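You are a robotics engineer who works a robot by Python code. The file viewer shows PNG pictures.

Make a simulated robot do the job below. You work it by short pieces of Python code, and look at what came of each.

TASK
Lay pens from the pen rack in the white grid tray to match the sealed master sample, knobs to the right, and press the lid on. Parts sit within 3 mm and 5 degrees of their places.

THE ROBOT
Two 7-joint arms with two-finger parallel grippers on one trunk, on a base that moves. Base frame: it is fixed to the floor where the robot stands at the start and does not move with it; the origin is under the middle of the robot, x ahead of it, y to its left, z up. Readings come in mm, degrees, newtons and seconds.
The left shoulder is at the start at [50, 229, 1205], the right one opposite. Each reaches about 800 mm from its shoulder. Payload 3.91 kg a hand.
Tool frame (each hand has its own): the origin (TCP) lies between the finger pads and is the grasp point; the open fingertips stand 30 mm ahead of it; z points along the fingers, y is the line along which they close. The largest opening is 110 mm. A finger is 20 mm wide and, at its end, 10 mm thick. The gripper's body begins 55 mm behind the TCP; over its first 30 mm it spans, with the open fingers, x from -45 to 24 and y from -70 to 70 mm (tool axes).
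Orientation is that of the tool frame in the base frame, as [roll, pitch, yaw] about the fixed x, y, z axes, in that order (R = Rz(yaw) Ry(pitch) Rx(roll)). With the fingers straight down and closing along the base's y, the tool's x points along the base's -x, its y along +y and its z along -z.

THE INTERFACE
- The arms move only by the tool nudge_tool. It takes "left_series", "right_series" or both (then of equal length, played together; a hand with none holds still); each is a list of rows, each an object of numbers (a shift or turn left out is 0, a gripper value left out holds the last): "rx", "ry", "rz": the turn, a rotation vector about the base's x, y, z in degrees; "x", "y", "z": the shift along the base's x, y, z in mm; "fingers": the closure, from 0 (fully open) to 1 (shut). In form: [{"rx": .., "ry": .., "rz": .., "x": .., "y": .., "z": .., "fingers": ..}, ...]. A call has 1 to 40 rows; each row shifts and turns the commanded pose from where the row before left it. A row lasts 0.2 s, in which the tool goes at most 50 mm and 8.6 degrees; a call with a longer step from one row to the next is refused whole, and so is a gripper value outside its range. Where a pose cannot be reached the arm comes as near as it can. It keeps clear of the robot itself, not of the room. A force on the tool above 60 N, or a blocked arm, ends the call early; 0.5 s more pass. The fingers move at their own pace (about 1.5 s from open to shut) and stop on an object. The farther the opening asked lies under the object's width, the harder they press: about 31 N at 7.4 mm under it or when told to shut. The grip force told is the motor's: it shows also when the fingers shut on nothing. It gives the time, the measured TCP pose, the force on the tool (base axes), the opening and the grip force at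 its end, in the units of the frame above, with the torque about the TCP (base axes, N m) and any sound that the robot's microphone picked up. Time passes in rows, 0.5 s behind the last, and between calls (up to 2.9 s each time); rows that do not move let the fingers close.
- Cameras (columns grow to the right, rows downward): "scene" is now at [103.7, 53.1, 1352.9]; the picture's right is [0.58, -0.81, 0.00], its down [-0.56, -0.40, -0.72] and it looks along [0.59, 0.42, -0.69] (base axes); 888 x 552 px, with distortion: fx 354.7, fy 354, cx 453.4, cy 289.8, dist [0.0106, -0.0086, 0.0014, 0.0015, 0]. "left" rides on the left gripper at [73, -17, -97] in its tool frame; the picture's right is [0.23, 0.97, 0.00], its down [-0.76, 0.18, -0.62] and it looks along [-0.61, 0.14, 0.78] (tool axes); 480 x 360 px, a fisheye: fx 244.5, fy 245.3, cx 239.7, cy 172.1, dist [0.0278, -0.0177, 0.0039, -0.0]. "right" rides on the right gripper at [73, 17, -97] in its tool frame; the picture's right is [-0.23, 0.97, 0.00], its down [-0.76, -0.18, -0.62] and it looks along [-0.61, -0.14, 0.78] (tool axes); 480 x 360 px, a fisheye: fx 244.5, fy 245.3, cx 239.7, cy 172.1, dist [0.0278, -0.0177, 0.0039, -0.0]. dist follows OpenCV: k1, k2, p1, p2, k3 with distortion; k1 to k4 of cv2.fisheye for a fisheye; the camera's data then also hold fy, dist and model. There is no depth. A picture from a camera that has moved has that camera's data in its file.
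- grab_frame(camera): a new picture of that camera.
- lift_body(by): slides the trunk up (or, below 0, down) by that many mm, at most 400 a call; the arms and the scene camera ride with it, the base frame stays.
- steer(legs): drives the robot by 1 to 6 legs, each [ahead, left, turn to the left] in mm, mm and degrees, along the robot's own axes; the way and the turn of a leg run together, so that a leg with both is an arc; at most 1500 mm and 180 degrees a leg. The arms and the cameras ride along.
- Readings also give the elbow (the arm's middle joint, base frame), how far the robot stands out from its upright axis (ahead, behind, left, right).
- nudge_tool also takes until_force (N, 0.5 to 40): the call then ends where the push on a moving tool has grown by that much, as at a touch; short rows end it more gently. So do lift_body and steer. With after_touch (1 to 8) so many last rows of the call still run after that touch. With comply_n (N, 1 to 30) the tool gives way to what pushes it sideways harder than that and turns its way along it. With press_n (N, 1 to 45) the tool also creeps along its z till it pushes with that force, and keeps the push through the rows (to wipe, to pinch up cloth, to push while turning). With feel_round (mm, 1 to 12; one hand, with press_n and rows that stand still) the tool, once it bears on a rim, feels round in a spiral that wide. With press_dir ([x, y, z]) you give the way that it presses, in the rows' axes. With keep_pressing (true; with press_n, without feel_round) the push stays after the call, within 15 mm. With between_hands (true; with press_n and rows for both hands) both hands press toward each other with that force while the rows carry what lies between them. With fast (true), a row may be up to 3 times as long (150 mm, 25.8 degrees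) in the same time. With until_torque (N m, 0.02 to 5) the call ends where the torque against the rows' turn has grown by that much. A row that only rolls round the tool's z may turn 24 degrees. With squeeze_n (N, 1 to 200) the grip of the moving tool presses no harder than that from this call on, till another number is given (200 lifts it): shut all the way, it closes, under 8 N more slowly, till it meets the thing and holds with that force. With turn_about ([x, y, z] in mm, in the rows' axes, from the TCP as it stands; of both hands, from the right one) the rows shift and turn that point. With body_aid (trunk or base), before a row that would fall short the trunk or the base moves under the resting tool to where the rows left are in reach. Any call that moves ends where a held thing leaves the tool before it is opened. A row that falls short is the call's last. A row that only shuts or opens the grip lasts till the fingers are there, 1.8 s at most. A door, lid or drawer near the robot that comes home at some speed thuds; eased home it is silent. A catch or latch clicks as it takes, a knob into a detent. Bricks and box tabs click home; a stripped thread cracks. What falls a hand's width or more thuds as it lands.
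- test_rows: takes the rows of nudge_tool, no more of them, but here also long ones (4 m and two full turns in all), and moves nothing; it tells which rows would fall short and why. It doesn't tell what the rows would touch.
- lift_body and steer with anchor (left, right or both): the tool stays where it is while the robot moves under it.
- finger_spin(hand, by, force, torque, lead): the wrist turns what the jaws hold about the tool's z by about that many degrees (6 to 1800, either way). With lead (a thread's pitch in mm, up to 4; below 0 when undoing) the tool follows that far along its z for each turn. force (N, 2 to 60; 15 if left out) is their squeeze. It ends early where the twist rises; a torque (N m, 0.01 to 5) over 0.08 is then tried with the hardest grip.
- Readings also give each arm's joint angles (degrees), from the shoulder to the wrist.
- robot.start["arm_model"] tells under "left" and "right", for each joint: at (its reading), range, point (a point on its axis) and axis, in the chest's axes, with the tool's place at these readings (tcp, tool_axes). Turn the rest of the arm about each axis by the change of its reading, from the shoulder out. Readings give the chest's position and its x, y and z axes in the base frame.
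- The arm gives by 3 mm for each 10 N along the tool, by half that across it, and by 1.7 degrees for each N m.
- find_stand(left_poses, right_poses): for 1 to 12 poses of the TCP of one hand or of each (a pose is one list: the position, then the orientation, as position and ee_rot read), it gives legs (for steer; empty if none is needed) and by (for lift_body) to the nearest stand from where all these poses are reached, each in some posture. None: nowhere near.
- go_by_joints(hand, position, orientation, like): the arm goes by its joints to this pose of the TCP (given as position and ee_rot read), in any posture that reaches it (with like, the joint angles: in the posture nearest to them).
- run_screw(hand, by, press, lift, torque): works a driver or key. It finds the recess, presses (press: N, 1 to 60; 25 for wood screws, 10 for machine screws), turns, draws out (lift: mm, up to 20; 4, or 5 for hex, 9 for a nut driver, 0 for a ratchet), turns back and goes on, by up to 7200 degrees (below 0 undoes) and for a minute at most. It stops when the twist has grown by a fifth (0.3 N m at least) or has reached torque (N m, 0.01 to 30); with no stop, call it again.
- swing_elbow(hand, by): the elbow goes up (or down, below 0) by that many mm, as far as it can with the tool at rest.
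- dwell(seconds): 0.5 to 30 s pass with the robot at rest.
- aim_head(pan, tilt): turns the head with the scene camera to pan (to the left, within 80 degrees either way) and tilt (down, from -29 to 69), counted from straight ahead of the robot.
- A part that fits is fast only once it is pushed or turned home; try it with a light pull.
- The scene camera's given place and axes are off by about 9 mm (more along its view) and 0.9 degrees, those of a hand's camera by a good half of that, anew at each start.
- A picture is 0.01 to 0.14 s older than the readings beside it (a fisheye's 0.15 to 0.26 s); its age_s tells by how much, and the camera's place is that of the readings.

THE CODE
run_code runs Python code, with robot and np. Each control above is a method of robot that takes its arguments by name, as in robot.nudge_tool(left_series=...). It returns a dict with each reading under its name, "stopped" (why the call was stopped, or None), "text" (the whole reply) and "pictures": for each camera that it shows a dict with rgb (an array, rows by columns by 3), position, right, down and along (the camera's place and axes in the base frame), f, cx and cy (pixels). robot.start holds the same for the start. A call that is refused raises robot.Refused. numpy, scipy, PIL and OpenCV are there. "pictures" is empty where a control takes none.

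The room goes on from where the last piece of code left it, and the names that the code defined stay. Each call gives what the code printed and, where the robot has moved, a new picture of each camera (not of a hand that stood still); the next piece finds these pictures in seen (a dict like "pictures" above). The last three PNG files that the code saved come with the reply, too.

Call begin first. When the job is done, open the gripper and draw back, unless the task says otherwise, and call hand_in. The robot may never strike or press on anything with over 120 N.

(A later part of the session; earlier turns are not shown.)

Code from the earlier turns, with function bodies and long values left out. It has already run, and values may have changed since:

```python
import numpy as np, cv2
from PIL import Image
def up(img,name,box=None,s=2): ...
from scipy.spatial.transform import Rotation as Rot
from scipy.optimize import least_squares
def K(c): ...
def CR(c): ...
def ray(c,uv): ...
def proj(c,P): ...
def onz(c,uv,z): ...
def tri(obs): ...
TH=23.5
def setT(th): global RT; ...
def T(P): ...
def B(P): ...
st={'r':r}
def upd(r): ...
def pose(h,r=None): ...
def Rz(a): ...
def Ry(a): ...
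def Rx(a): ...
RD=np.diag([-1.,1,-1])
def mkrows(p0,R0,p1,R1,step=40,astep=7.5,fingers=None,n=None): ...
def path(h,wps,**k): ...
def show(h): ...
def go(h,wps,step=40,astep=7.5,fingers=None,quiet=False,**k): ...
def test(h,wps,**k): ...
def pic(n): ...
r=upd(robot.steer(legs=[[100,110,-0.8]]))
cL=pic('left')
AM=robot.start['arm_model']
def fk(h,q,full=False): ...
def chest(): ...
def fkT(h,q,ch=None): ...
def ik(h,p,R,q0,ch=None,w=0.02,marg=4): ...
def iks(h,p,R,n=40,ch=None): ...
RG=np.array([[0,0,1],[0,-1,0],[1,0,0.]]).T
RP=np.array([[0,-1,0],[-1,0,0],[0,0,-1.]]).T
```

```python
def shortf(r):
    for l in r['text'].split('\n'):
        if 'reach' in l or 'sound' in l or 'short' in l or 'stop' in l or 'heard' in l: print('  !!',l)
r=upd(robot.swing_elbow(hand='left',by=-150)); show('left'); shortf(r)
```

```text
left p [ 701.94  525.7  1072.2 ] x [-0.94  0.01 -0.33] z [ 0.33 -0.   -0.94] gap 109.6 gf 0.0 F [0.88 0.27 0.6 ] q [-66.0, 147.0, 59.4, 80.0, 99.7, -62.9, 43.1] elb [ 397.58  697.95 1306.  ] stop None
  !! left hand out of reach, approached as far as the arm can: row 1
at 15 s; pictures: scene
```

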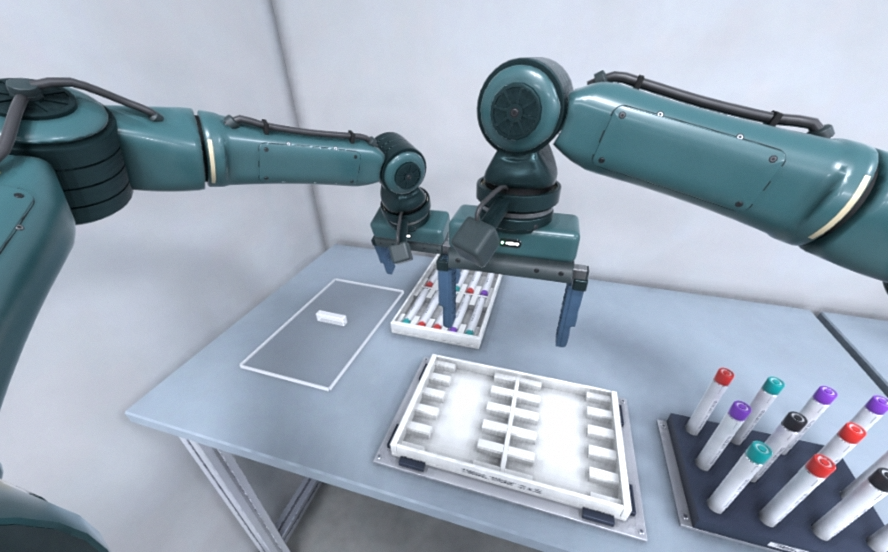

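```python
def simj(h,q0,q1,n=10):
    for s in np.linspace(0,1,n+1):
        q=np.array(q0)*(1-s)+np.array(q1)*s;P,O,pts=fkT(h,q);print(round(s,2),'tcp',P,'z',O[:,2],'elb',pts[3],'wr',pts[5])
def gj(h,p,R,like=None):
    e=Rot.from_matrix(RT@R).as_euler('xyz',degrees=True)
    k={} if like is None else {'like':[float(a) for a in like]}
    r=upd(robot.go_by_joints(hand=h,position=[float(a) for a in B(p)],orientation=[float(a) for a in e],**k));show(h);shortf(r);return r
q0=st['r']['left_joint angles']
qa,e=ik('left',(450,680,1100),RD,[-10,100,10,110,100,-90,40]);print(qa,e)
qb,e=ik('left',(450,680,1100),RD,[85,70,-85,110,85,-90,40]);print(qb,e)
simj('left',qa,qb)
qc,e=ik('left',(600,620,1080),Ry(-15)@RD,[85,50,-85,80,85,-80,40]);print(qc,e)
simj('left',q0,qc)
```

```text
[-13.99 109.57  20.39 119.5  109.22 -85.41  34.57] 0.003940674512485101
[  93.99   81.43  -77.33  119.51   98.89 -104.11   39.25] 0.0026227762680821817
0.0 tcp [ 450.03  680.04 1100.03] z [-0. -0. -1.] elb [ 192.6   834.49 1307.52] wr [ 450.01  680.05 1290.03]
0.1 tcp [ 440.72  699.89 1101.96] z [ 0.01 -0.01 -1.  ] elb [ 172.53  840.51 1296.59] wr [ 439.02  701.29 1291.94]
0.2 tcp [ 432.56  713.19 1100.53] z [ 0.01 -0.03 -1.  ] elb [ 157.63  845.53 1281.9 ] wr [ 429.83  718.05 1290.45]
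0.3 tcp [ 426.72  720.22 1096.79] z [ 0.02 -0.05 -1.  ] elb [ 148.56  849.51 1265.06] wr [ 423.52  729.71 1286.53]
0.4 tcp [ 423.86  721.68 1092.06] z [ 0.02 -0.08 -1.  ] elb [ 145.5   852.41 1247.79] wr [ 420.68  735.97 1281.5 ]
0.5 tcp [ 424.03  718.54 1087.67] z [ 0.01 -0.1  -1.  ] elb [ 148.21  854.23 1231.76] wr [ 421.36  736.83 1276.77]
0.6 tcp [ 426.84  712.03 1084.77] z [ 0.01 -0.11 -0.99] elb [ 155.99  854.98 1218.51] wr [ 425.08  732.61 1273.64]
0.7 tcp [ 431.63  703.53 1084.18] z [ 0.   -0.11 -0.99] elb [ 167.78  854.71 1209.35] wr [ 430.92  723.88 1273.09]
0.8 tcp [ 437.58  694.46 1086.42] z [-0.   -0.09 -1.  ] elb [ 182.23  853.46 1205.24] wr [ 437.78  711.49 1275.65]
0.9 tcp [ 443.94  686.21 1091.68] z [-0.   -0.05 -1.  ] elb [ 197.76  851.32 1206.72] wr [ 444.47  696.48 1281.41]
1.0 tcp [ 450.03  680.04 1100.03] z [-0.  0. -1.] elb [ 212.74  848.37 1213.95] wr [ 450.02  680.04 1290.03]
[ 92.36  60.31 -82.41 102.2   83.19 -87.98  41.6 ] 0.00395785471362526
0.0 tcp [ 701.89  526.45 1070.45] z [ 0.33 -0.01 -0.94] elb [ 397.9   699.16 1305.18] wr [ 638.42  527.5  1249.53]
0.1 tcp [ 691.18  662.16 1136.72] z [ 0.4  0.2 -0.9] elb [ 341.79  740.24 1348.47] wr [ 616.1   624.26 1307.08]
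0.2 tcp [ 644.77  778.84 1180.71] z [ 0.38  0.33 -0.86] elb [ 277.92  776.8  1365.19] wr [ 571.88  716.89 1344.87]
0.3 tcp [ 582.91  863.85 1187.98] z [ 0.34  0.36 -0.87] elb [ 218.09  807.49 1354.93] wr [ 518.52  795.05 1352.96]
0.4 tcp [ 529.68  909.52 1160.03] z [ 0.3   0.31 -0.9 ] elb [ 173.19  831.15 1322.47] wr [ 473.18  849.76 1331.31]
0.5 tcp [ 502.22  914.27 1112.13] z [ 0.27  0.21 -0.94] elb [ 151.03  846.92 1276.88] wr [ 450.11  874.89 1290.54]
0.6 tcp [ 504.59  882.64 1065.06] z [ 0.26  0.08 -0.96] elb [ 154.63  854.32 1229.7 ] wr [ 454.47  868.21 1247.76]
0.7 tcp [ 528.45  824.29 1035.72] z [ 0.25 -0.04 -0.97] elb [ 181.7   853.28 1192.61] wr [ 480.44  831.84 1219.39]
0.8 tcp [ 559.47  752.11 1031.11] z [ 0.24 -0.1  -0.97] elb [ 225.11  844.1  1175.02] wr [ 514.32  771.91 1214.6 ]
0.9 tcp [ 585.18  679.9  1048.43] z [ 0.23 -0.09 -0.97] elb [ 274.46  827.44 1182.27] wr [ 541.06  697.68 1232.37]
1.0 tcp [ 600.05  620.03 1080.05] z [ 0.26 -0.   -0.97] elb [ 318.23  804.21 1214.69] wr [ 550.86  620.04 1263.57]
at 15 s; pictures: none, as the robot has not moved
```

```python
r=go('left',[((450,680,1100),RD)]);shortf(r)
r=gj('left',(450,680,1100),RD,qb)
test('left',[((600,600,1050),Ry(-10)@RD),((740,520,970),Ry(-10)@RD)])
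```

```text
left p [ 450.72  682.48 1098.4 ] x [-1.    0.   -0.01] z [ 0.01 -0.   -1.  ] gap 109.6 gf 0.1 F [ 0.49  0.12 -0.4 ] q [-30.9, 100.8, 42.0, 119.8, 103.4, -94.0, 36.7] elb [ 199.49  847.   1261.4 ] stop None
left p [ 449.75  679.74 1099.  ] x [-1.  0.  0.] z [-0.  0. -1.] gap 109.6 gf 0.1 F [-0.83  0.36 -1.2 ] q [77.7, 80.7, -60.3, 119.7, 97.0, -106.4, 39.3] elb [ 215.52  847.77 1202.3 ] stop None
every row is in reach
at 21 s; pictures: scene, left
```

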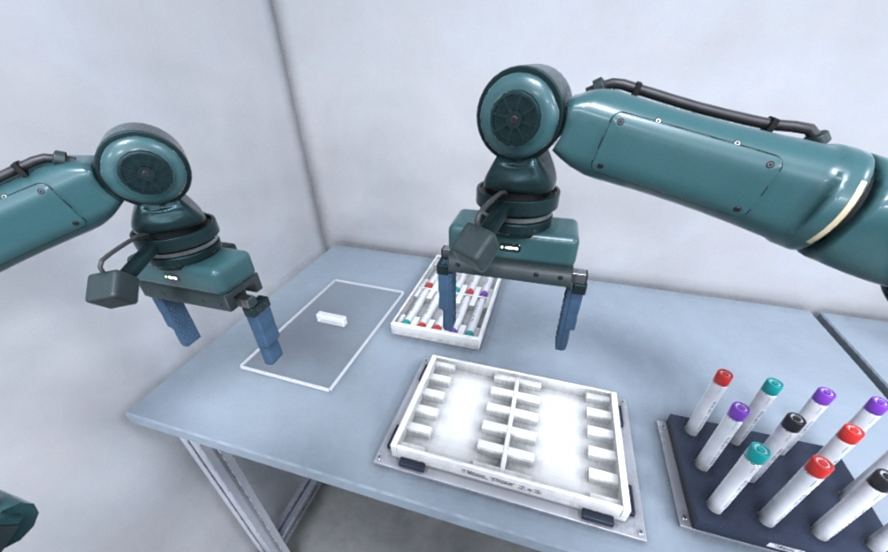

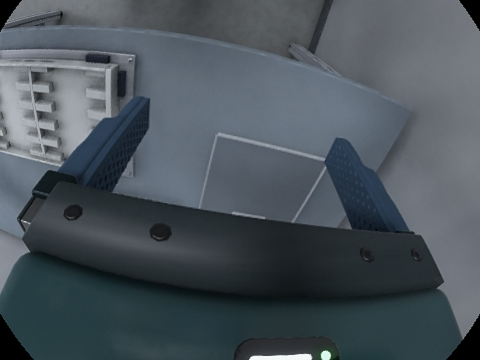

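```python
r=go('right',[((500,220,1143),RD)]);shortf(r)
r=go('left',[((600,600,1050),Ry(-10)@RD),((700,530,950),Ry(-25)@RD)]);shortf(r)
cA=pic('left'); up(cA['rgb'],'a.png',(80,0,400,220),4)
r=go('left',[((770,530,950),Ry(-15)@RD)]);shortf(r)
cB=pic('left'); up(cB['rgb'],'b.png',(80,0,400,220),4)
```

```text
right p [ 497.44  220.65 1144.4 ] x [-1.   -0.   -0.01] z [ 0.01  0.01 -1.  ] gap 109.8 gf 0.1 F [ 0.67  0.8  -0.3 ] q [102.1, 32.1, -80.2, 107.0, 104.7, -101.9, 77.2] elb [ 413.17  -62.43 1264.4 ] stop None
left p [700.43 530.5  951.1 ] x [-0.91  0.   -0.42] z [ 0.42 -0.   -0.91] gap 109.6 gf 0.0 F [ 0.08  0.18 -0.6 ] q [68.7, 38.4, -72.9, 84.1, 55.9, -73.8, 45.3] elb [ 388.25  720.11 1121.6 ] stop None
left p [770.67 527.77 947.9 ] x [-0.97  0.   -0.26] z [ 0.26  0.   -0.97] gap 109.6 gf 0.0 F [ 0.17  0.14 -0.2 ] q [75.3, 19.9, -71.3, 46.1, 64.5, -76.1, 24.6] elb [ 437.65  630.59 1140.7 ] stop None
at 26 s; pictures: scene, right, left, a.png, b.png
```

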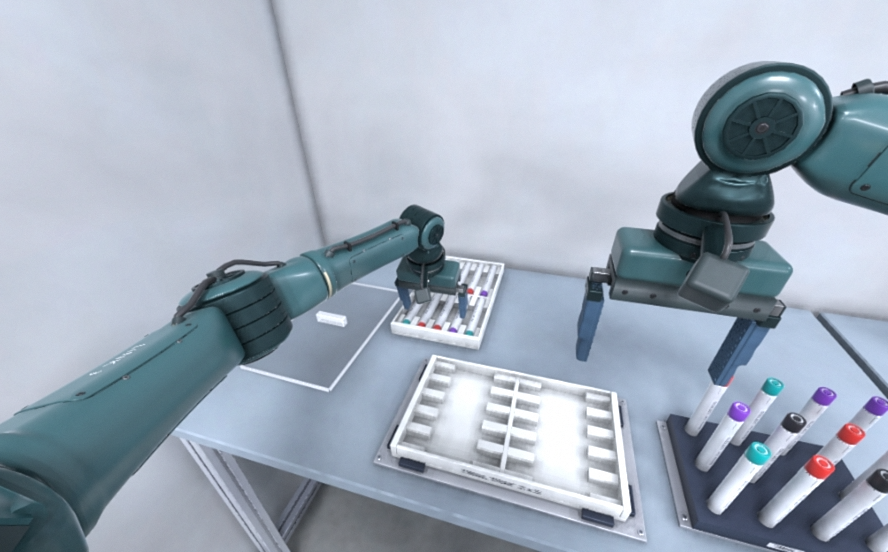

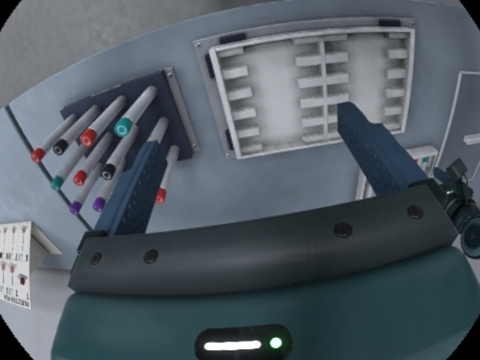

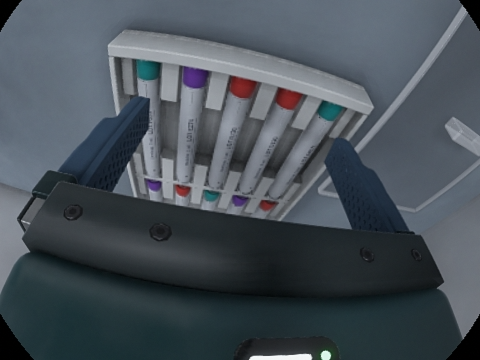

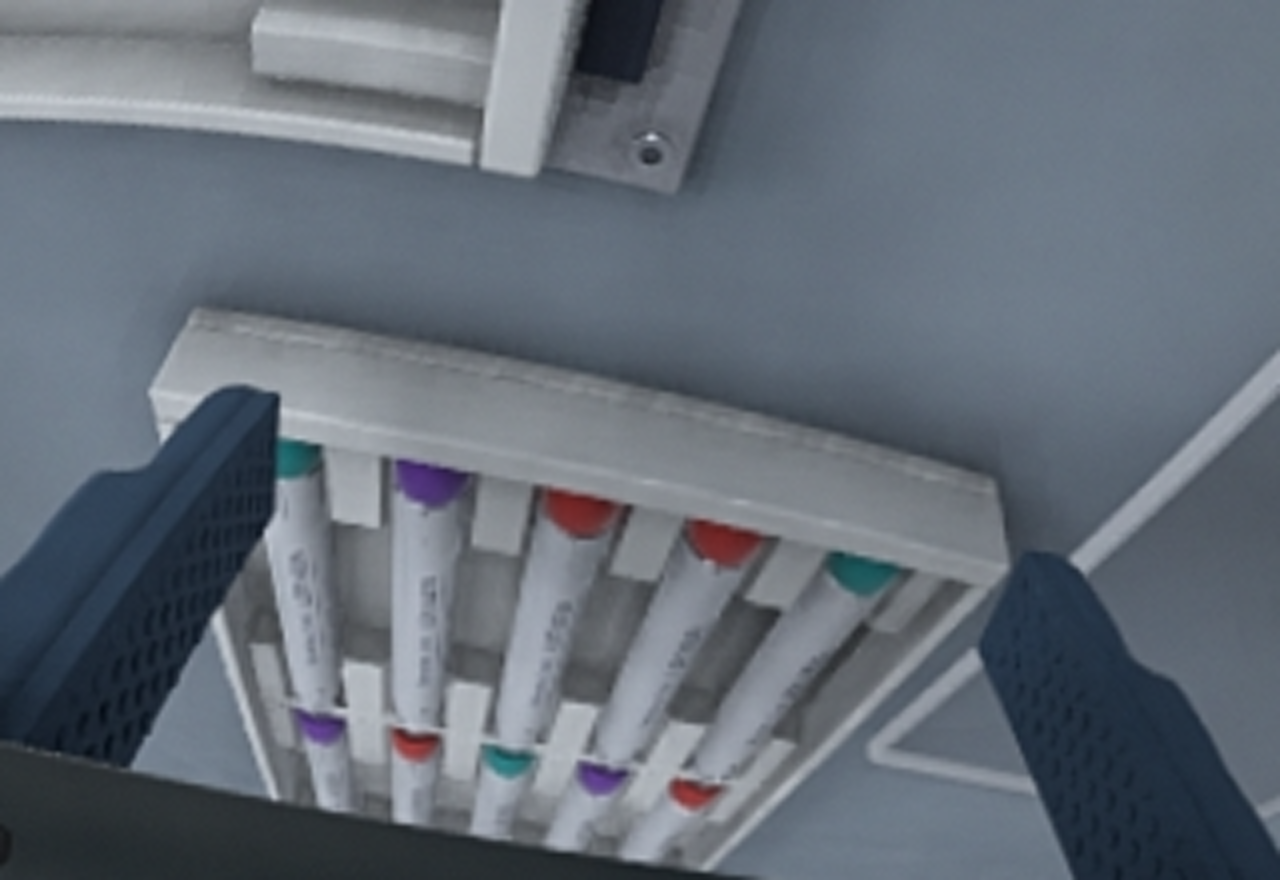

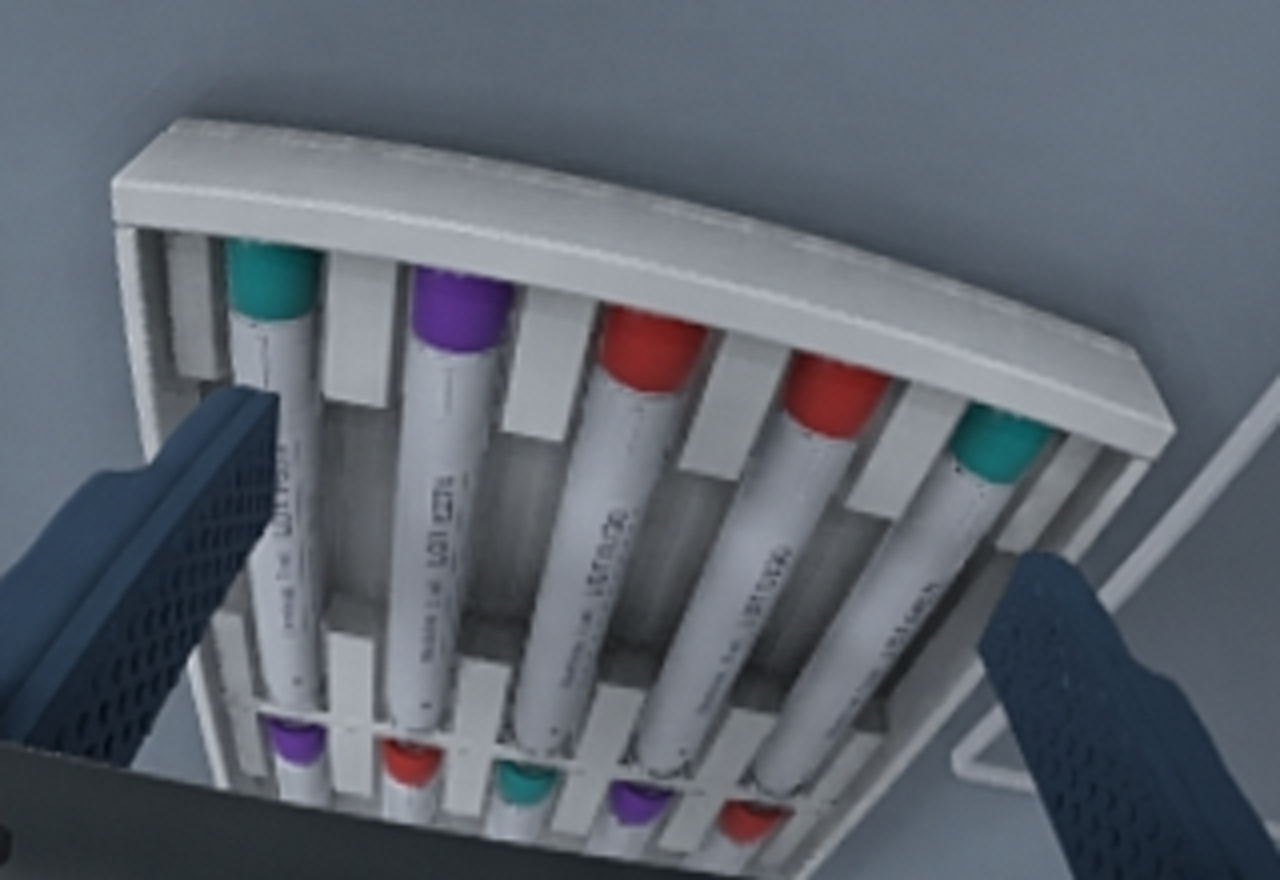

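```python
LV=[]
r=go('left',[((700,520,1000),Ry(-10)@RD),((560,430,960),RD)]);shortf(r)
cA=pic('left');LV.append(cA); up(cA['rgb'],'a.png',(0,0,480,240),3)
r=go('left',[((560,440,950),Rz(-70)@RD)]);shortf(r)
cB=pic('left');LV.append(cB); up(cB['rgb'],'b.png',(0,0,480,240),3)
```

```text
left p [560.88 431.76 960.5 ] x [-1.   -0.01 -0.  ] z [ 0.  0. -1.] gap 109.6 gf 0.1 F [ 0.16 -0.39  0.3 ] q [68.5, 31.0, -72.4, 97.9, 72.5, -98.2, 63.1] elb [ 407.04  688.61 1109.3 ] stop None
left p [557.67 439.92 949.9 ] x [-0.34  0.94  0.  ] z [-0. -0. -1.] gap 109.6 gf 0.1 F [0.3  1.18 0.2 ] q [71.3, 33.4, -78.2, 98.6, 74.9, -93.6, -7.3] elb [ 402.63  699.03 1124.6 ] stop None
at 30 s; pictures: scene, left, a.png, b.png
```

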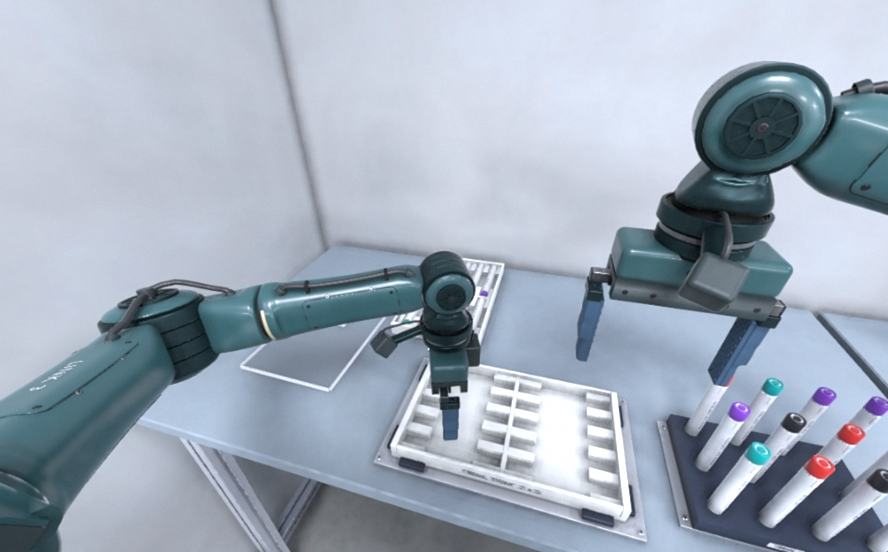

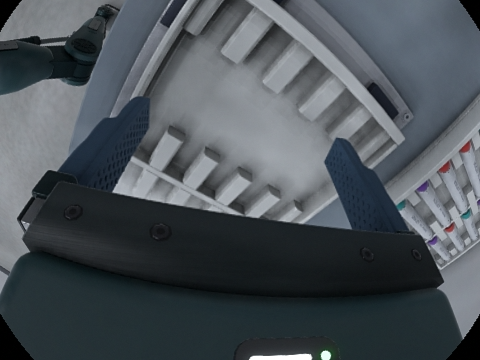

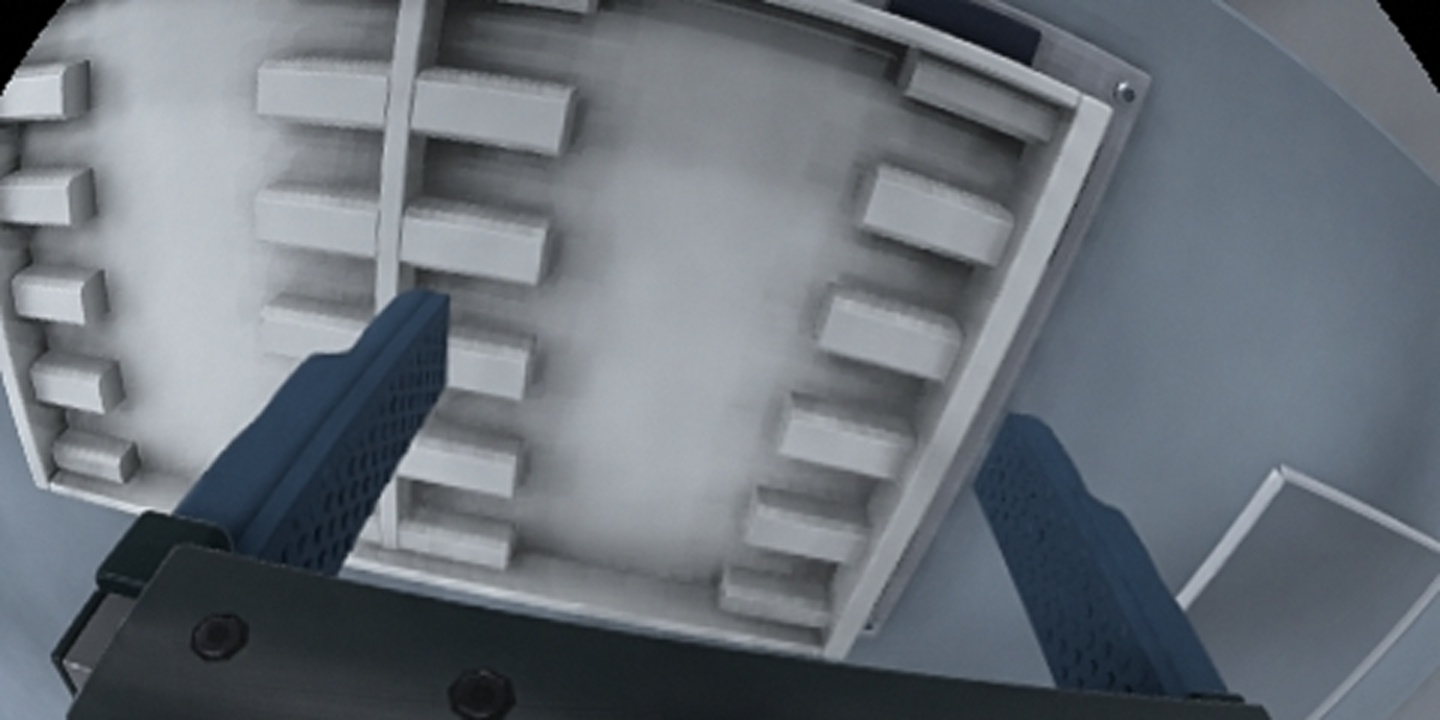

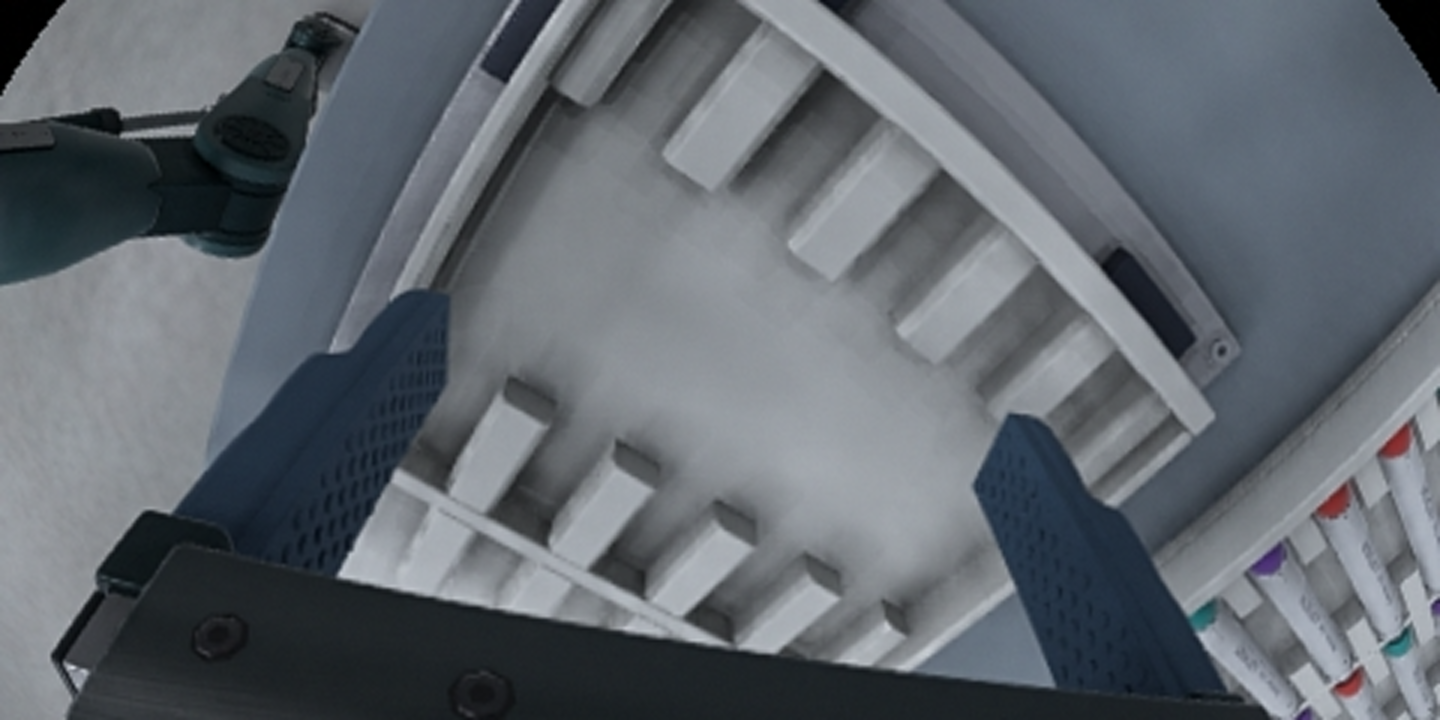

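```python
r=go('left',[((560,560,1050),RD),((500,620,1050),RD)]);shortf(r)
def evalstand(u,v,hd,z):
    ch=(np.array([u,v,z]),Rz(hd));out=[]
    rg=np.array(AM['right']['range'])
    for nm,p,R,q0 in [('g1',(450,75,950),RG,[10,50,-50,120,110,60,100]),('g1up',(495,75,1080),RG,[30,50,-50,120,110,60,100]),('g2',(450,-100,950),RG,[0,50,-30,110,110,40,100]),('g3',(610,-100,950),RG,[0,50,-30,100,110,40,100]),('p1',(510,260,890),RP,[80,25,-100,100,80,-75,-10]),('p2',(645,425,890),RP,[80,10,-100,40,80,-75,-10]),('p3',(510,425,960),RP,[80,10,-100,60,80,-75,-10])]:
        q,e=ik('right',p,R,q0,ch)
        out.append((nm,np.round(q).astype(int).tolist(),round(e,1)))
    return out
for s in [(96,313,0,1205),(130,390,0,1205),(110,380,15,1205),(90,380,25,1205),(110,420,15,1205)]:
    print(s)
    for o in evalstand(*s): print('   ',o)
```

```text
left p [ 499.02  621.02 1050.5 ] x [-1.   -0.01 -0.01] z [ 0.01  0.   -1.  ] gap 109.6 gf 0.1 F [-0.26  0.66 -0.2 ] q [72.7, 66.4, -63.0, 115.5, 88.3, -102.7, 47.5] elb [ 282.94  818.24 1173.2 ] stop None
(96, 313, 0, 1205)
    ('g1', [-6, 62, -56, 133, 108, 68, 107], np.float64(0.0))
    ('g1up', [3, 62, -41, 140, 126, 61, 94], np.float64(34.7))
    ('g2', [-16, 93, -51, 121, 103, 71, 150], np.float64(0.0))
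    ('g3', [-6, 61, -21, 101, 107, 27, 131], np.float64(0.0))
    ('p1', [81, 23, -102, 100, 79, -77, -11], np.float64(0.0))
    ('p2', [76, -19, -90, 29, 79, -78, -41], np.float64(11.5))
    ('p3', [86, -5, -95, 77, 87, -84, -7], np.float64(0.0))
(130, 390, 0, 1205)
    ('g1', [-9, 81, -62, 133, 102, 75, 127], np.float64(0.0))
    ('g1up', [6, 97, -57, 140, 112, 67, 134], np.float64(36.5))
    ('g2', [-14, 100, -63, 112, 98, 79, 167], np.float64(0.0))
    ('g3', [-9, 79, -31, 96, 95, 39, 161], np.float64(0.0))
    ('p1', [81, 39, -104, 114, 75, -75, -12], np.float64(0.0))
    ('p2', [79, 0, -98, 60, 85, -78, -29], np.float64(0.0))
    ('p3', [87, 10, -97, 99, 86, -84, 0], np.float64(0.0))
(110, 380, 15, 1205)
    ('g1', [-15, 87, -71, 134, 103, 98, 134], np.float64(0.0))
    ('g1up', [3, 109, -76, 140, 105, 90, 146], np.float64(45.8))
    ('g2', [60, 111, -140, 112, 91, 79, 168], np.float64(2.2))
    ('g3', [58, 98, -118, 100, 105, 62, 168], np.float64(0.7))
    ('p1', [80, 57, -104, 122, 73, -74, -7], np.float64(0.0))
    ('p2', [81, 21, -98, 74, 85, -76, -21], np.float64(0.0))
    ('p3', [87, 27, -97, 108, 85, -83, 7], np.float64(0.0))
(90, 380, 25, 1205)
    ('g1', [-18, 89, -77, 132, 105, 111, 141], np.float64(0.0))
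    ('g1up', [4, 115, -91, 140, 105, 101, 154], np.float64(40.7))
    ('g2', [47, 108, -143, 112, 102, 96, 168], np.float64(16.4))
    ('g3', [94, 119, -143, 99, 94, 49, 168], np.float64(4.5))
    ('p1', [79, 72, -104, 126, 72, -72, -7], np.float64(0.0))
    ('p2', [81, 35, -99, 81, 85, -75, -18], np.float64(0.0))
    ('p3', [88, 41, -98, 114, 85, -82, 9], np.float64(0.0))
(110, 420, 15, 1205)
    ('g1', [-13, 93, -76, 130, 103, 99, 143], np.float64(0.0))
    ('g1up', [12, 117, -86, 140, 105, 85, 155], np.float64(28.8))
    ('g2', [67, 115, -143, 108, 90, 74, 168], np.float64(18.3))
    ('g3', [93, 106, -143, 96, 98, 50, 168], np.float64(11.2))
    ('p1', [80, 65, -105, 124, 72, -73, -13], np.float64(0.0))
    ('p2', [81, 28, -99, 80, 84, -76, -21], np.float64(0.0))
    ('p3', [88, 34, -98, 114, 85, -82, 5], np.float64(0.0))
at 33 s; pictures: scene, left
```

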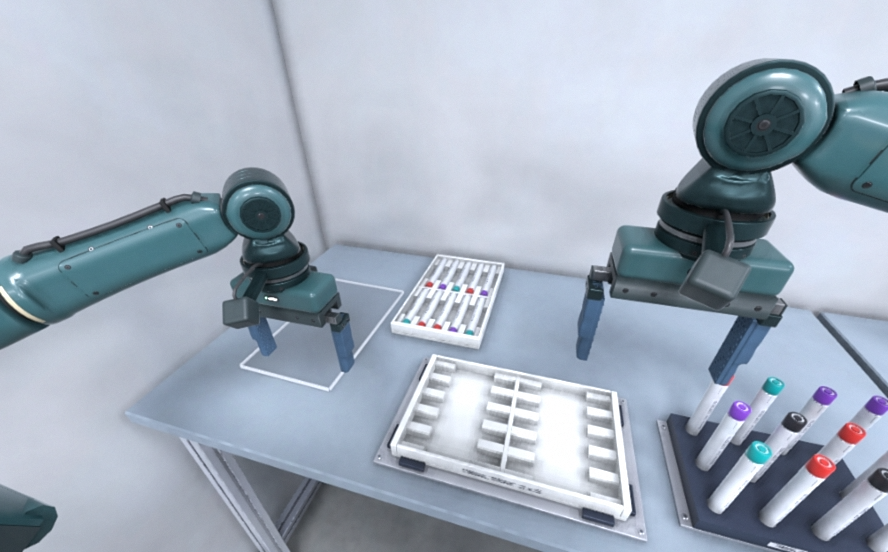

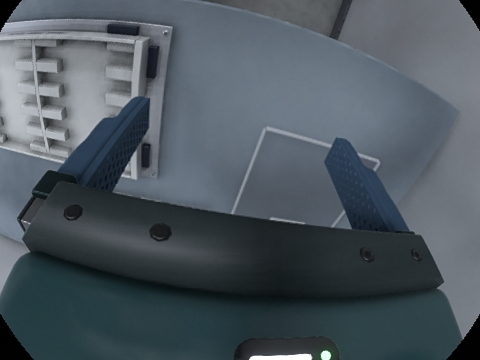

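```python
TILT=20
def Rg(yaw=0,t=None): return Rz(yaw)@Ry(TILT if t is None else t)@RG
def Rp(t=None,yaw=0): return Rz(yaw)@RP@RG.T@Ry(TILT if t is None else t)@RG
print(Rg(),Rp())
def evalstand(u,v,hd,z):
    ch=(np.array([u,v,z]),Rz(hd));out=[]
    for nm,p,R,q0 in [('g1',(455,75,965),Rg(),[20,50,-60,120,110,50,90]),('g1up',(495,75,1010),Rg(),[30,50,-60,120,110,50,90]),('g1upup',(495,75,1110),Rg(),[40,50,-60,120,110,50,90]),('g2',(455,-100,965),Rg(),[10,50,-40,110,110,40,90]),('g3',(610,-100,950),Rg(),[10,50,-40,100,110,20,90]),('g4',(620,-70,950),Rg(70),[30,50,-60,100,90,-40,30]),('p1',(510,245,890),Rp(),[70,25,-90,100,80,-65,-10]),('p2',(645,410,890),Rp(),[70,10,-90,40,80,-65,-10]),('p3',(510,410,960),Rp(),[70,10,-90,60,80,-65,-10])]:
        q,e=ik('right',p,R,q0,ch)
        out.append((nm,np.round(q).astype(int).tolist(),round(float(e),1)))
    return out
for s in [(96,313,0,1205),(96,350,0,1205),(110,370,0,1275),(70,370,0,1205)]:
    print(s)
    for o in evalstand(*s): print('   ',o)
```

```text
[[ 0.34  0.    0.94]
 [ 0.   -1.    0.  ]
 [ 0.94  0.   -0.34]] [[ 0.   -1.    0.  ]
 [-0.94  0.    0.34]
 [-0.34  0.   -0.94]]
(96, 313, 0, 1205)
    ('g1', [-3, 65, -50, 140, 136, 64, 92], 23.2)
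    ('g1up', [11, 65, -49, 140, 154, 64, 84], 29.5)
    ('g1upup', [118, 78, -143, 140, 160, 50, 111], 77.7)
    ('g2', [9, 106, -66, 132, 124, 48, 142], 0.0)
    ('g3', [16, 78, -44, 108, 160, 27, 99], 0.0)
    ('g4', [40, 57, -42, 56, 139, -77, 83], 0.0)
    ('p1', [70, 38, -91, 106, 79, -63, -23], 0.0)
    ('p2', [72, -5, -85, 45, 87, -67, -44], 0.0)
    ('p3', [78, 10, -88, 92, 81, -71, -9], 0.0)
(96, 350, 0, 1205)
    ('g1', [1, 78, -54, 140, 136, 61, 105], 19.2)
    ('g1up', [14, 79, -51, 140, 155, 56, 97], 24.6)
    ('g1upup', [-14, 140, -12, 140, 160, 36, 154], 59.8)
    ('g2', [10, 108, -69, 126, 117, 45, 153], 0.0)
    ('g3', [11, 81, -40, 104, 154, 21, 107], 0.0)
    ('g4', [44, 55, -40, 45, 137, -85, 80], 0.0)
    ('p1', [70, 44, -90, 107, 81, -63, -28], 0.0)
    ('p2', [72, 3, -85, 53, 87, -68, -43], 0.0)
    ('p3', [77, 16, -87, 97, 81, -71, -10], 0.0)
(110, 370, 0, 1275)
    ('g1', [4, 77, -67, 133, 129, 62, 113], 0.0)
    ('g1up', [17, 80, -67, 137, 143, 59, 106], 0.0)
    ('g1upup', [14, 93, -52, 140, 148, 45, 113], 43.1)
    ('g2', [-2, 99, -65, 115, 108, 51, 158], 0.0)
    ('g3', [-5, 68, -24, 94, 132, 14, 117], 0.0)
    ('g4', [47, 44, -36, 19, 127, -95, 65], 0.1)
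    ('p1', [63, 45, -95, 104, 76, -54, -32], 0.0)
    ('p2', [66, 5, -87, 52, 85, -61, -46], 0.0)
    ('p3', [71, 20, -93, 99, 74, -64, -11], 0.0)
(70, 370, 0, 1205)
    ('g1', [13, 83, -61, 140, 147, 59, 104], 2.1)
    ('g1up', [106, 80, -143, 140, 160, 60, 109], 2.7)
    ('g1upup', [-18, 143, -12, 140, 160, 45, 156], 33.2)
    ('g2', [12, 106, -66, 121, 117, 40, 155], 0.0)
    ('g3', [21, 78, -46, 96, 158, 15, 102], 0.0)
    ('g4', [59, 43, -37, 15, 122, -98, 72], 0.2)
    ('p1', [70, 45, -89, 102, 84, -64, -35], 0.0)
    ('p2', [73, 1, -83, 45, 89, -69, -50], 0.0)
    ('p3', [77, 19, -86, 94, 84, -71, -16], 0.0)
at 33 s; pictures: none, as the robot has not moved
```

```python
for s in [(70,455,0,1205),(70,430,0,1205)]:
    ch=(np.array([s[0],s[1],s[3]]),Rz(s[2]));print(s)
    for nm,p,R,q0 in [('g1',(455,75,965),Rg(),[0,50,-40,120,-50,-50,-80]),('g1up',(495,75,1010),Rg(),[0,50,-40,120,-50,-50,-80]),('g2',(455,-100,965),Rg(),[0,50,-20,110,-50,-40,-80]),('g2uu',(495,-100,1110),Rg(),[0,50,-20,110,-50,-40,-80]),('g3',(610,-100,950),Rg(),[10,50,-10,100,0,-20,-100]),('p1',(510,245,890),Rp(),[70,25,-90,100,80,-65,-10]),('p2',(645,410,890),Rp(),[70,10,-90,40,80,-65,-10]),('p2',(645,245,890),Rp(),[70,10,-90,40,80,-65,-10])]:
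        q,e=ik('right',p,R,q0,ch);print('  ',nm,np.round(q),round(e,1),fkT('right',q,ch)[2][3])
r=go('left',[((600,540,1030),Ry(-20)@RD)]);shortf(r);print(r['stands out'])
```

```text
(70, 455, 0, 1205)
   g1 [  1. 100. -52. 133. -44. -49. -50.] 0.0 [ 131.56  -82.28 1241.31]
   g1up [  7. 101. -45. 133. -28. -41. -60.] 0.0 [ 128.39  -81.24 1249.95]
   g2 [ -6. 110. -57. 105. -81. -44.   3.] 0.0 [ 140.3   -70.18 1296.38]
   g2uu [ -62.   65.   66.  114.   68.  -26. -168.] 16.0 [  20.65  -61.72 1143.08]
   g3 [  10.   76.  -29.   81.   -2.    2. -100.] 0.0 [ 152.24  -71.84 1122.92]
   p1 [ 68.  56. -87. 102.  90. -64. -48.] 0.0 [ 296.13  -20.32 1135.78]
   p2 [ 72.  15. -83.  57.  90. -70. -52.] 0.0 [ 409.87  162.95 1112.88]
   p2 [ 70.  35. -79.  62.  95. -73. -68.] 0.0 [ 371.23   65.72 1117.35]
(70, 430, 0, 1205)
   g1 [ -1.  96. -49. 136. -40. -51. -58.] 0.0 [ 133.57 -108.96 1220.08]
   g1up [  5.  96. -41. 136. -23. -45. -69.] 0.0 [ 133.27 -108.55 1227.13]
   g2 [ -3. 110. -58. 110. -76. -43.  -4.] 0.0 [ 135.37  -95.77 1295.44]
   g2uu [ -62.   64.   66.  117.   69.  -27. -168.] 7.9 [  18.84  -85.87 1142.08]
   g3 [   7.   75.  -27.   86.   -0.   -3. -103.] 0.0 [ 149.3   -95.98 1118.78]
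   p1 [ 69.  53. -87. 102.  88. -64. -44.] 0.0 [ 309.13  -34.43 1132.27]
   p2 [ 72.  12. -83.  54.  89. -69. -51.] 0.0 [ 413.58  158.28 1112.94]
   p2 [ 70.  32. -80.  62.  94. -73. -65.] 0.0 [ 377.44   51.48 1116.36]
left p [ 599.68  537.78 1027.9 ] x [-0.94  0.   -0.34] z [ 0.34  0.   -0.94] gap 109.6 gf 0.1 F [ 0.61 -0.59 -0.5 ] q [73.1, 50.1, -68.4, 108.6, 66.2, -90.1, 54.0] elb [ 354.61  771.16 1150.  ] stop None
[525.0, 295.0, 524.0, 437.0]
at 35 s; pictures: scene, left
```

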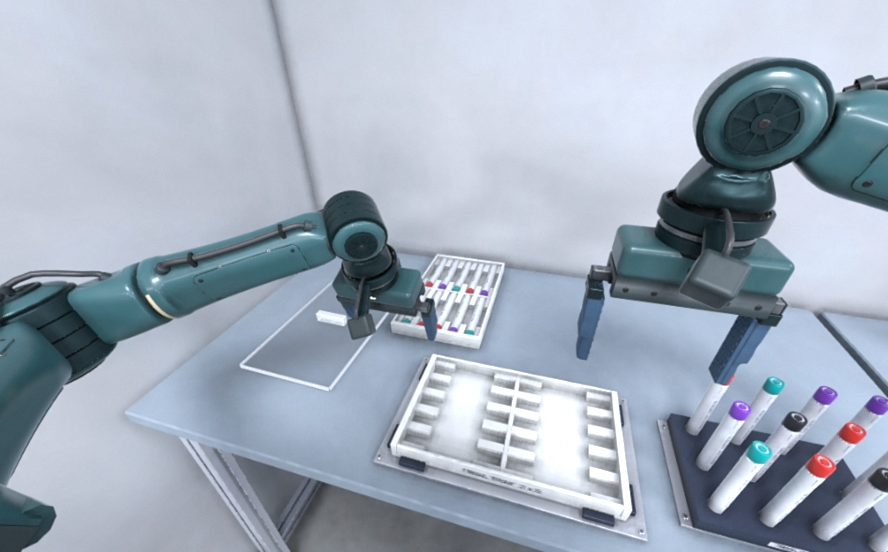

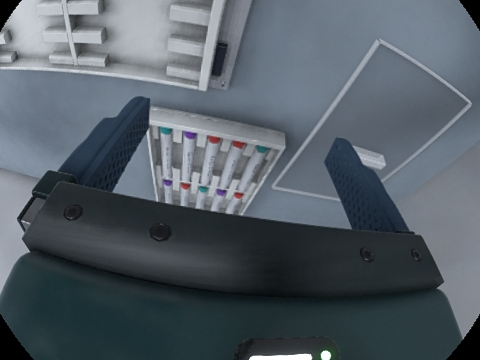

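```python
def base():
    r=st['r'];a=r['robot x, y, heading'];return np.r_[T([a[0],a[1],0])[:2],a[2]-TH]
def drive(u,v,hd=0,**k):
    b=base();d=Rz(-b[2])@np.array([u-b[0],v-b[1],0])
    t=hd-b[2]
    if abs(t)<0.4: t=0
    r=upd(robot.steer(legs=[[float(d[0]),float(d[1]),float(t)]],**k));shortf(r);print('base',base(),r['stopped']);return r
drive(85,400)
RV=[]
def snap(h='right',L=None):
    r=robot.grab_frame(camera=h);c=dict(r['pictures'][h]);c['tool']=pose(h);c['base']=base()
    (RV if L is None else L).append(c);return c
for p,R in [((520,330,1060),RD),((560,250,980),Rz(30)@RD),((570,330,1020),Rz(90)@RD),((560,400,970),Rz(90)@RD),((540,330,1040),Rz(150)@RD)]:
    r=go('right',[(p,R)]);shortf(r);upd(robot.dwell(seconds=0.5));snap()
def sheet(cs,name,cols=3):
    ims=[c['rgb'] if isinstance(c,dict) else c for c in cs]
    while len(ims)%cols: ims.append(np.zeros_like(ims[0]))
    Image.fromarray(np.vstack([np.hstack(ims[i:i+cols]) for i in range(0,len(ims),cols)])).save(name)
sheet(RV,'a.png')
```

```text
base [ 84.66 403.62   0.2 ] None
right p [ 520.96  329.17 1059.  ] x [-1. -0.  0.] z [ 0. -0. -1.] gap 109.8 gf 0.0 F [ 0.93  0.14 -0.2 ] q [93.2, 27.8, -86.1, 101.5, 93.8, -94.6, 73.9] elb [ 419.83   47.43 1224.  ] stop None
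right p [559.45 250.17 978.3 ] x [-0.87 -0.5   0.01] z [-0.   -0.01 -1.  ] gap 109.8 gf 0.0 F [-0.08 -0.18  1.  ] q [85.8, 37.4, -91.2, 97.2, 86.3, -87.1, 30.1] elb [ 394.07    1.71 1188.1 ] stop None
right p [ 572.16  330.79 1020.8 ] x [ 0.01 -1.    0.  ] z [-0. -0. -1.] gap 109.8 gf 0.0 F [-0.15 -0.59 -0.7 ] q [89.7, 23.8, -88.7, 88.9, 89.8, -91.3, -25.4] elb [ 428.26   66.55 1203.9 ] stop None
right p [559.06 400.49 968.6 ] x [ 0.01 -1.    0.  ] z [-0. -0. -1.] gap 109.8 gf 0.1 F [0.67 0.04 0.  ] q [85.8, 12.9, -92.4, 83.5, 86.5, -86.5, -19.3] elb [ 440.55  126.42 1178.5 ] stop None
right p [ 540.54  329.05 1040.3 ] x [ 0.87 -0.5  -0.  ] z [-0.    0.01 -1.  ] gap 109.8 gf 0.1 F [ 0.67  0.04 -0.4 ] q [92.4, 26.9, -88.5, 97.0, 92.6, -92.0, -79.7] elb [ 422.06   51.8  1215.4 ] stop None
at 46 s; pictures: scene, right, left, a.png
```

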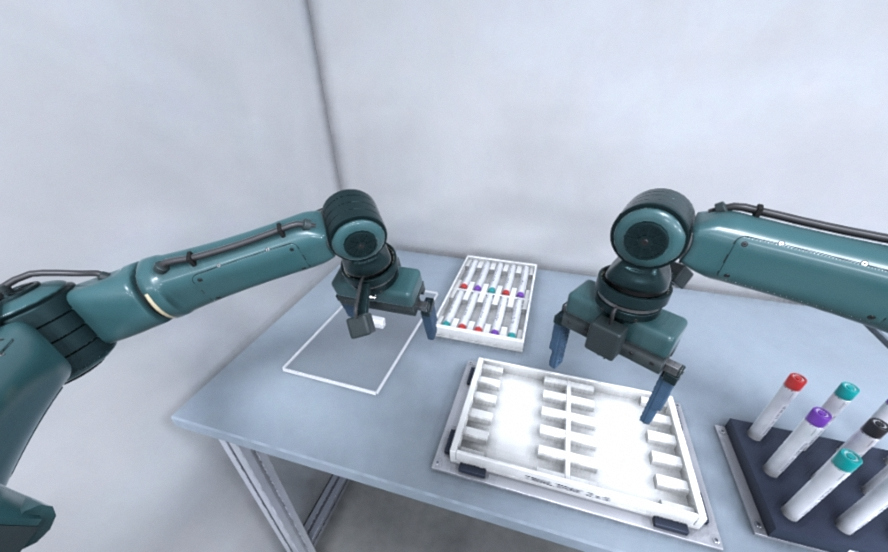

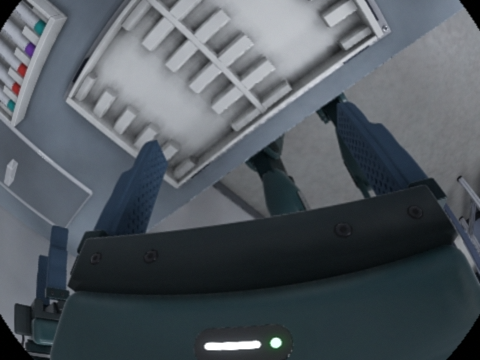

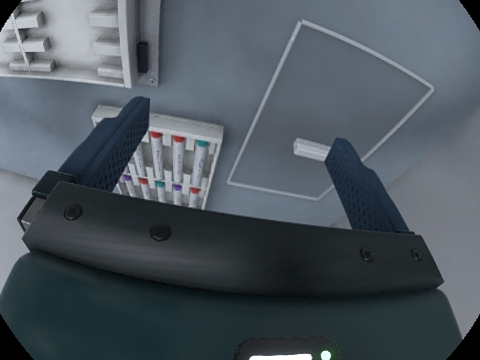

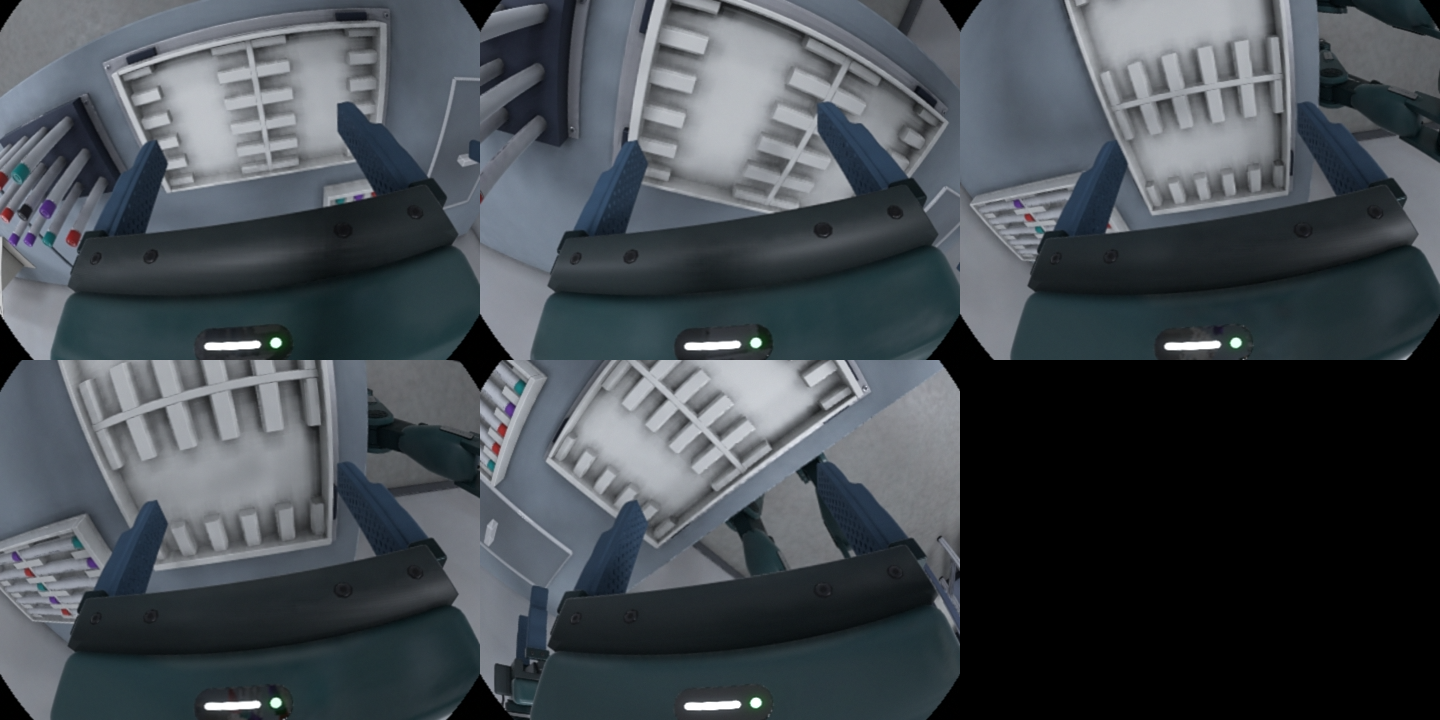

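```python
for p,R in [((575,245,960),Rp()),((575,400,950),Rp()),((570,300,990),Rz(-60)@RD),((560,340,980),Rz(-10)@RD)]:
    r=go('right',[((570,320,1010),Rz(30)@RD),(p,R)] if p[1]==300 else [(p,R)]);shortf(r);upd(robot.dwell(seconds=0.5));snap()
def ortho(c,z,u0,u1,v0,v1,s=3):
    us=np.arange(u1,u0,-1/s);vs=np.arange(v1,v0,-1/s)
    V,U=np.meshgrid(vs,us);P=B(np.c_[U.ravel(),V.ravel(),np.full(U.size,z)])
    uv=proj(c,P).astype(np.float32).reshape(U.shape+(2,))
    return cv2.remap(c['rgb'],uv[...,0],uv[...,1],cv2.INTER_CUBIC)
sheet([ortho(c,872,460,700,150,530,1.5) for c in RV],'a.png')
```

```text
right p [573.84 244.89 961.6 ] x [ 0.   -0.94 -0.34] z [-0.    0.34 -0.94] gap 109.8 gf 0.1 F [-0.94  0.08  0.  ] q [77.3, 45.4, -84.5, 94.3, 94.8, -72.4, -43.8] elb [ 363.61  -31.72 1157.4 ] stop None
right p [576.48 402.18 949.9 ] x [ 0.   -0.94 -0.34] z [-0.    0.34 -0.94] gap 109.8 gf 0.1 F [0.07 0.41 0.4 ] q [78.8, 21.9, -88.0, 85.2, 89.5, -69.3, -28.6] elb [ 423.98   77.03 1147.3 ] stop None
right p [570.78 300.53 988.2 ] x [-0.5   0.87  0.  ] z [-0. -0. -1.] gap 109.8 gf 0.0 F [ 0.62  0.17 -0.5 ] q [88.1, 28.7, -91.5, 91.6, 88.5, -87.7, 122.8] elb [ 417.75   43.64 1193.8 ] stop None
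right p [558.54 338.34 980.7 ] x [-0.99  0.17  0.  ] z [-0.  0. -1.] gap 109.8 gf 0.1 F [-0.41  0.07  0.  ] q [87.1, 23.5, -92.5, 91.0, 87.5, -86.2, 77.5] elb [ 427.35   68.47 1192.8 ] stop None
at 58 s; pictures: scene, right, a.png
```

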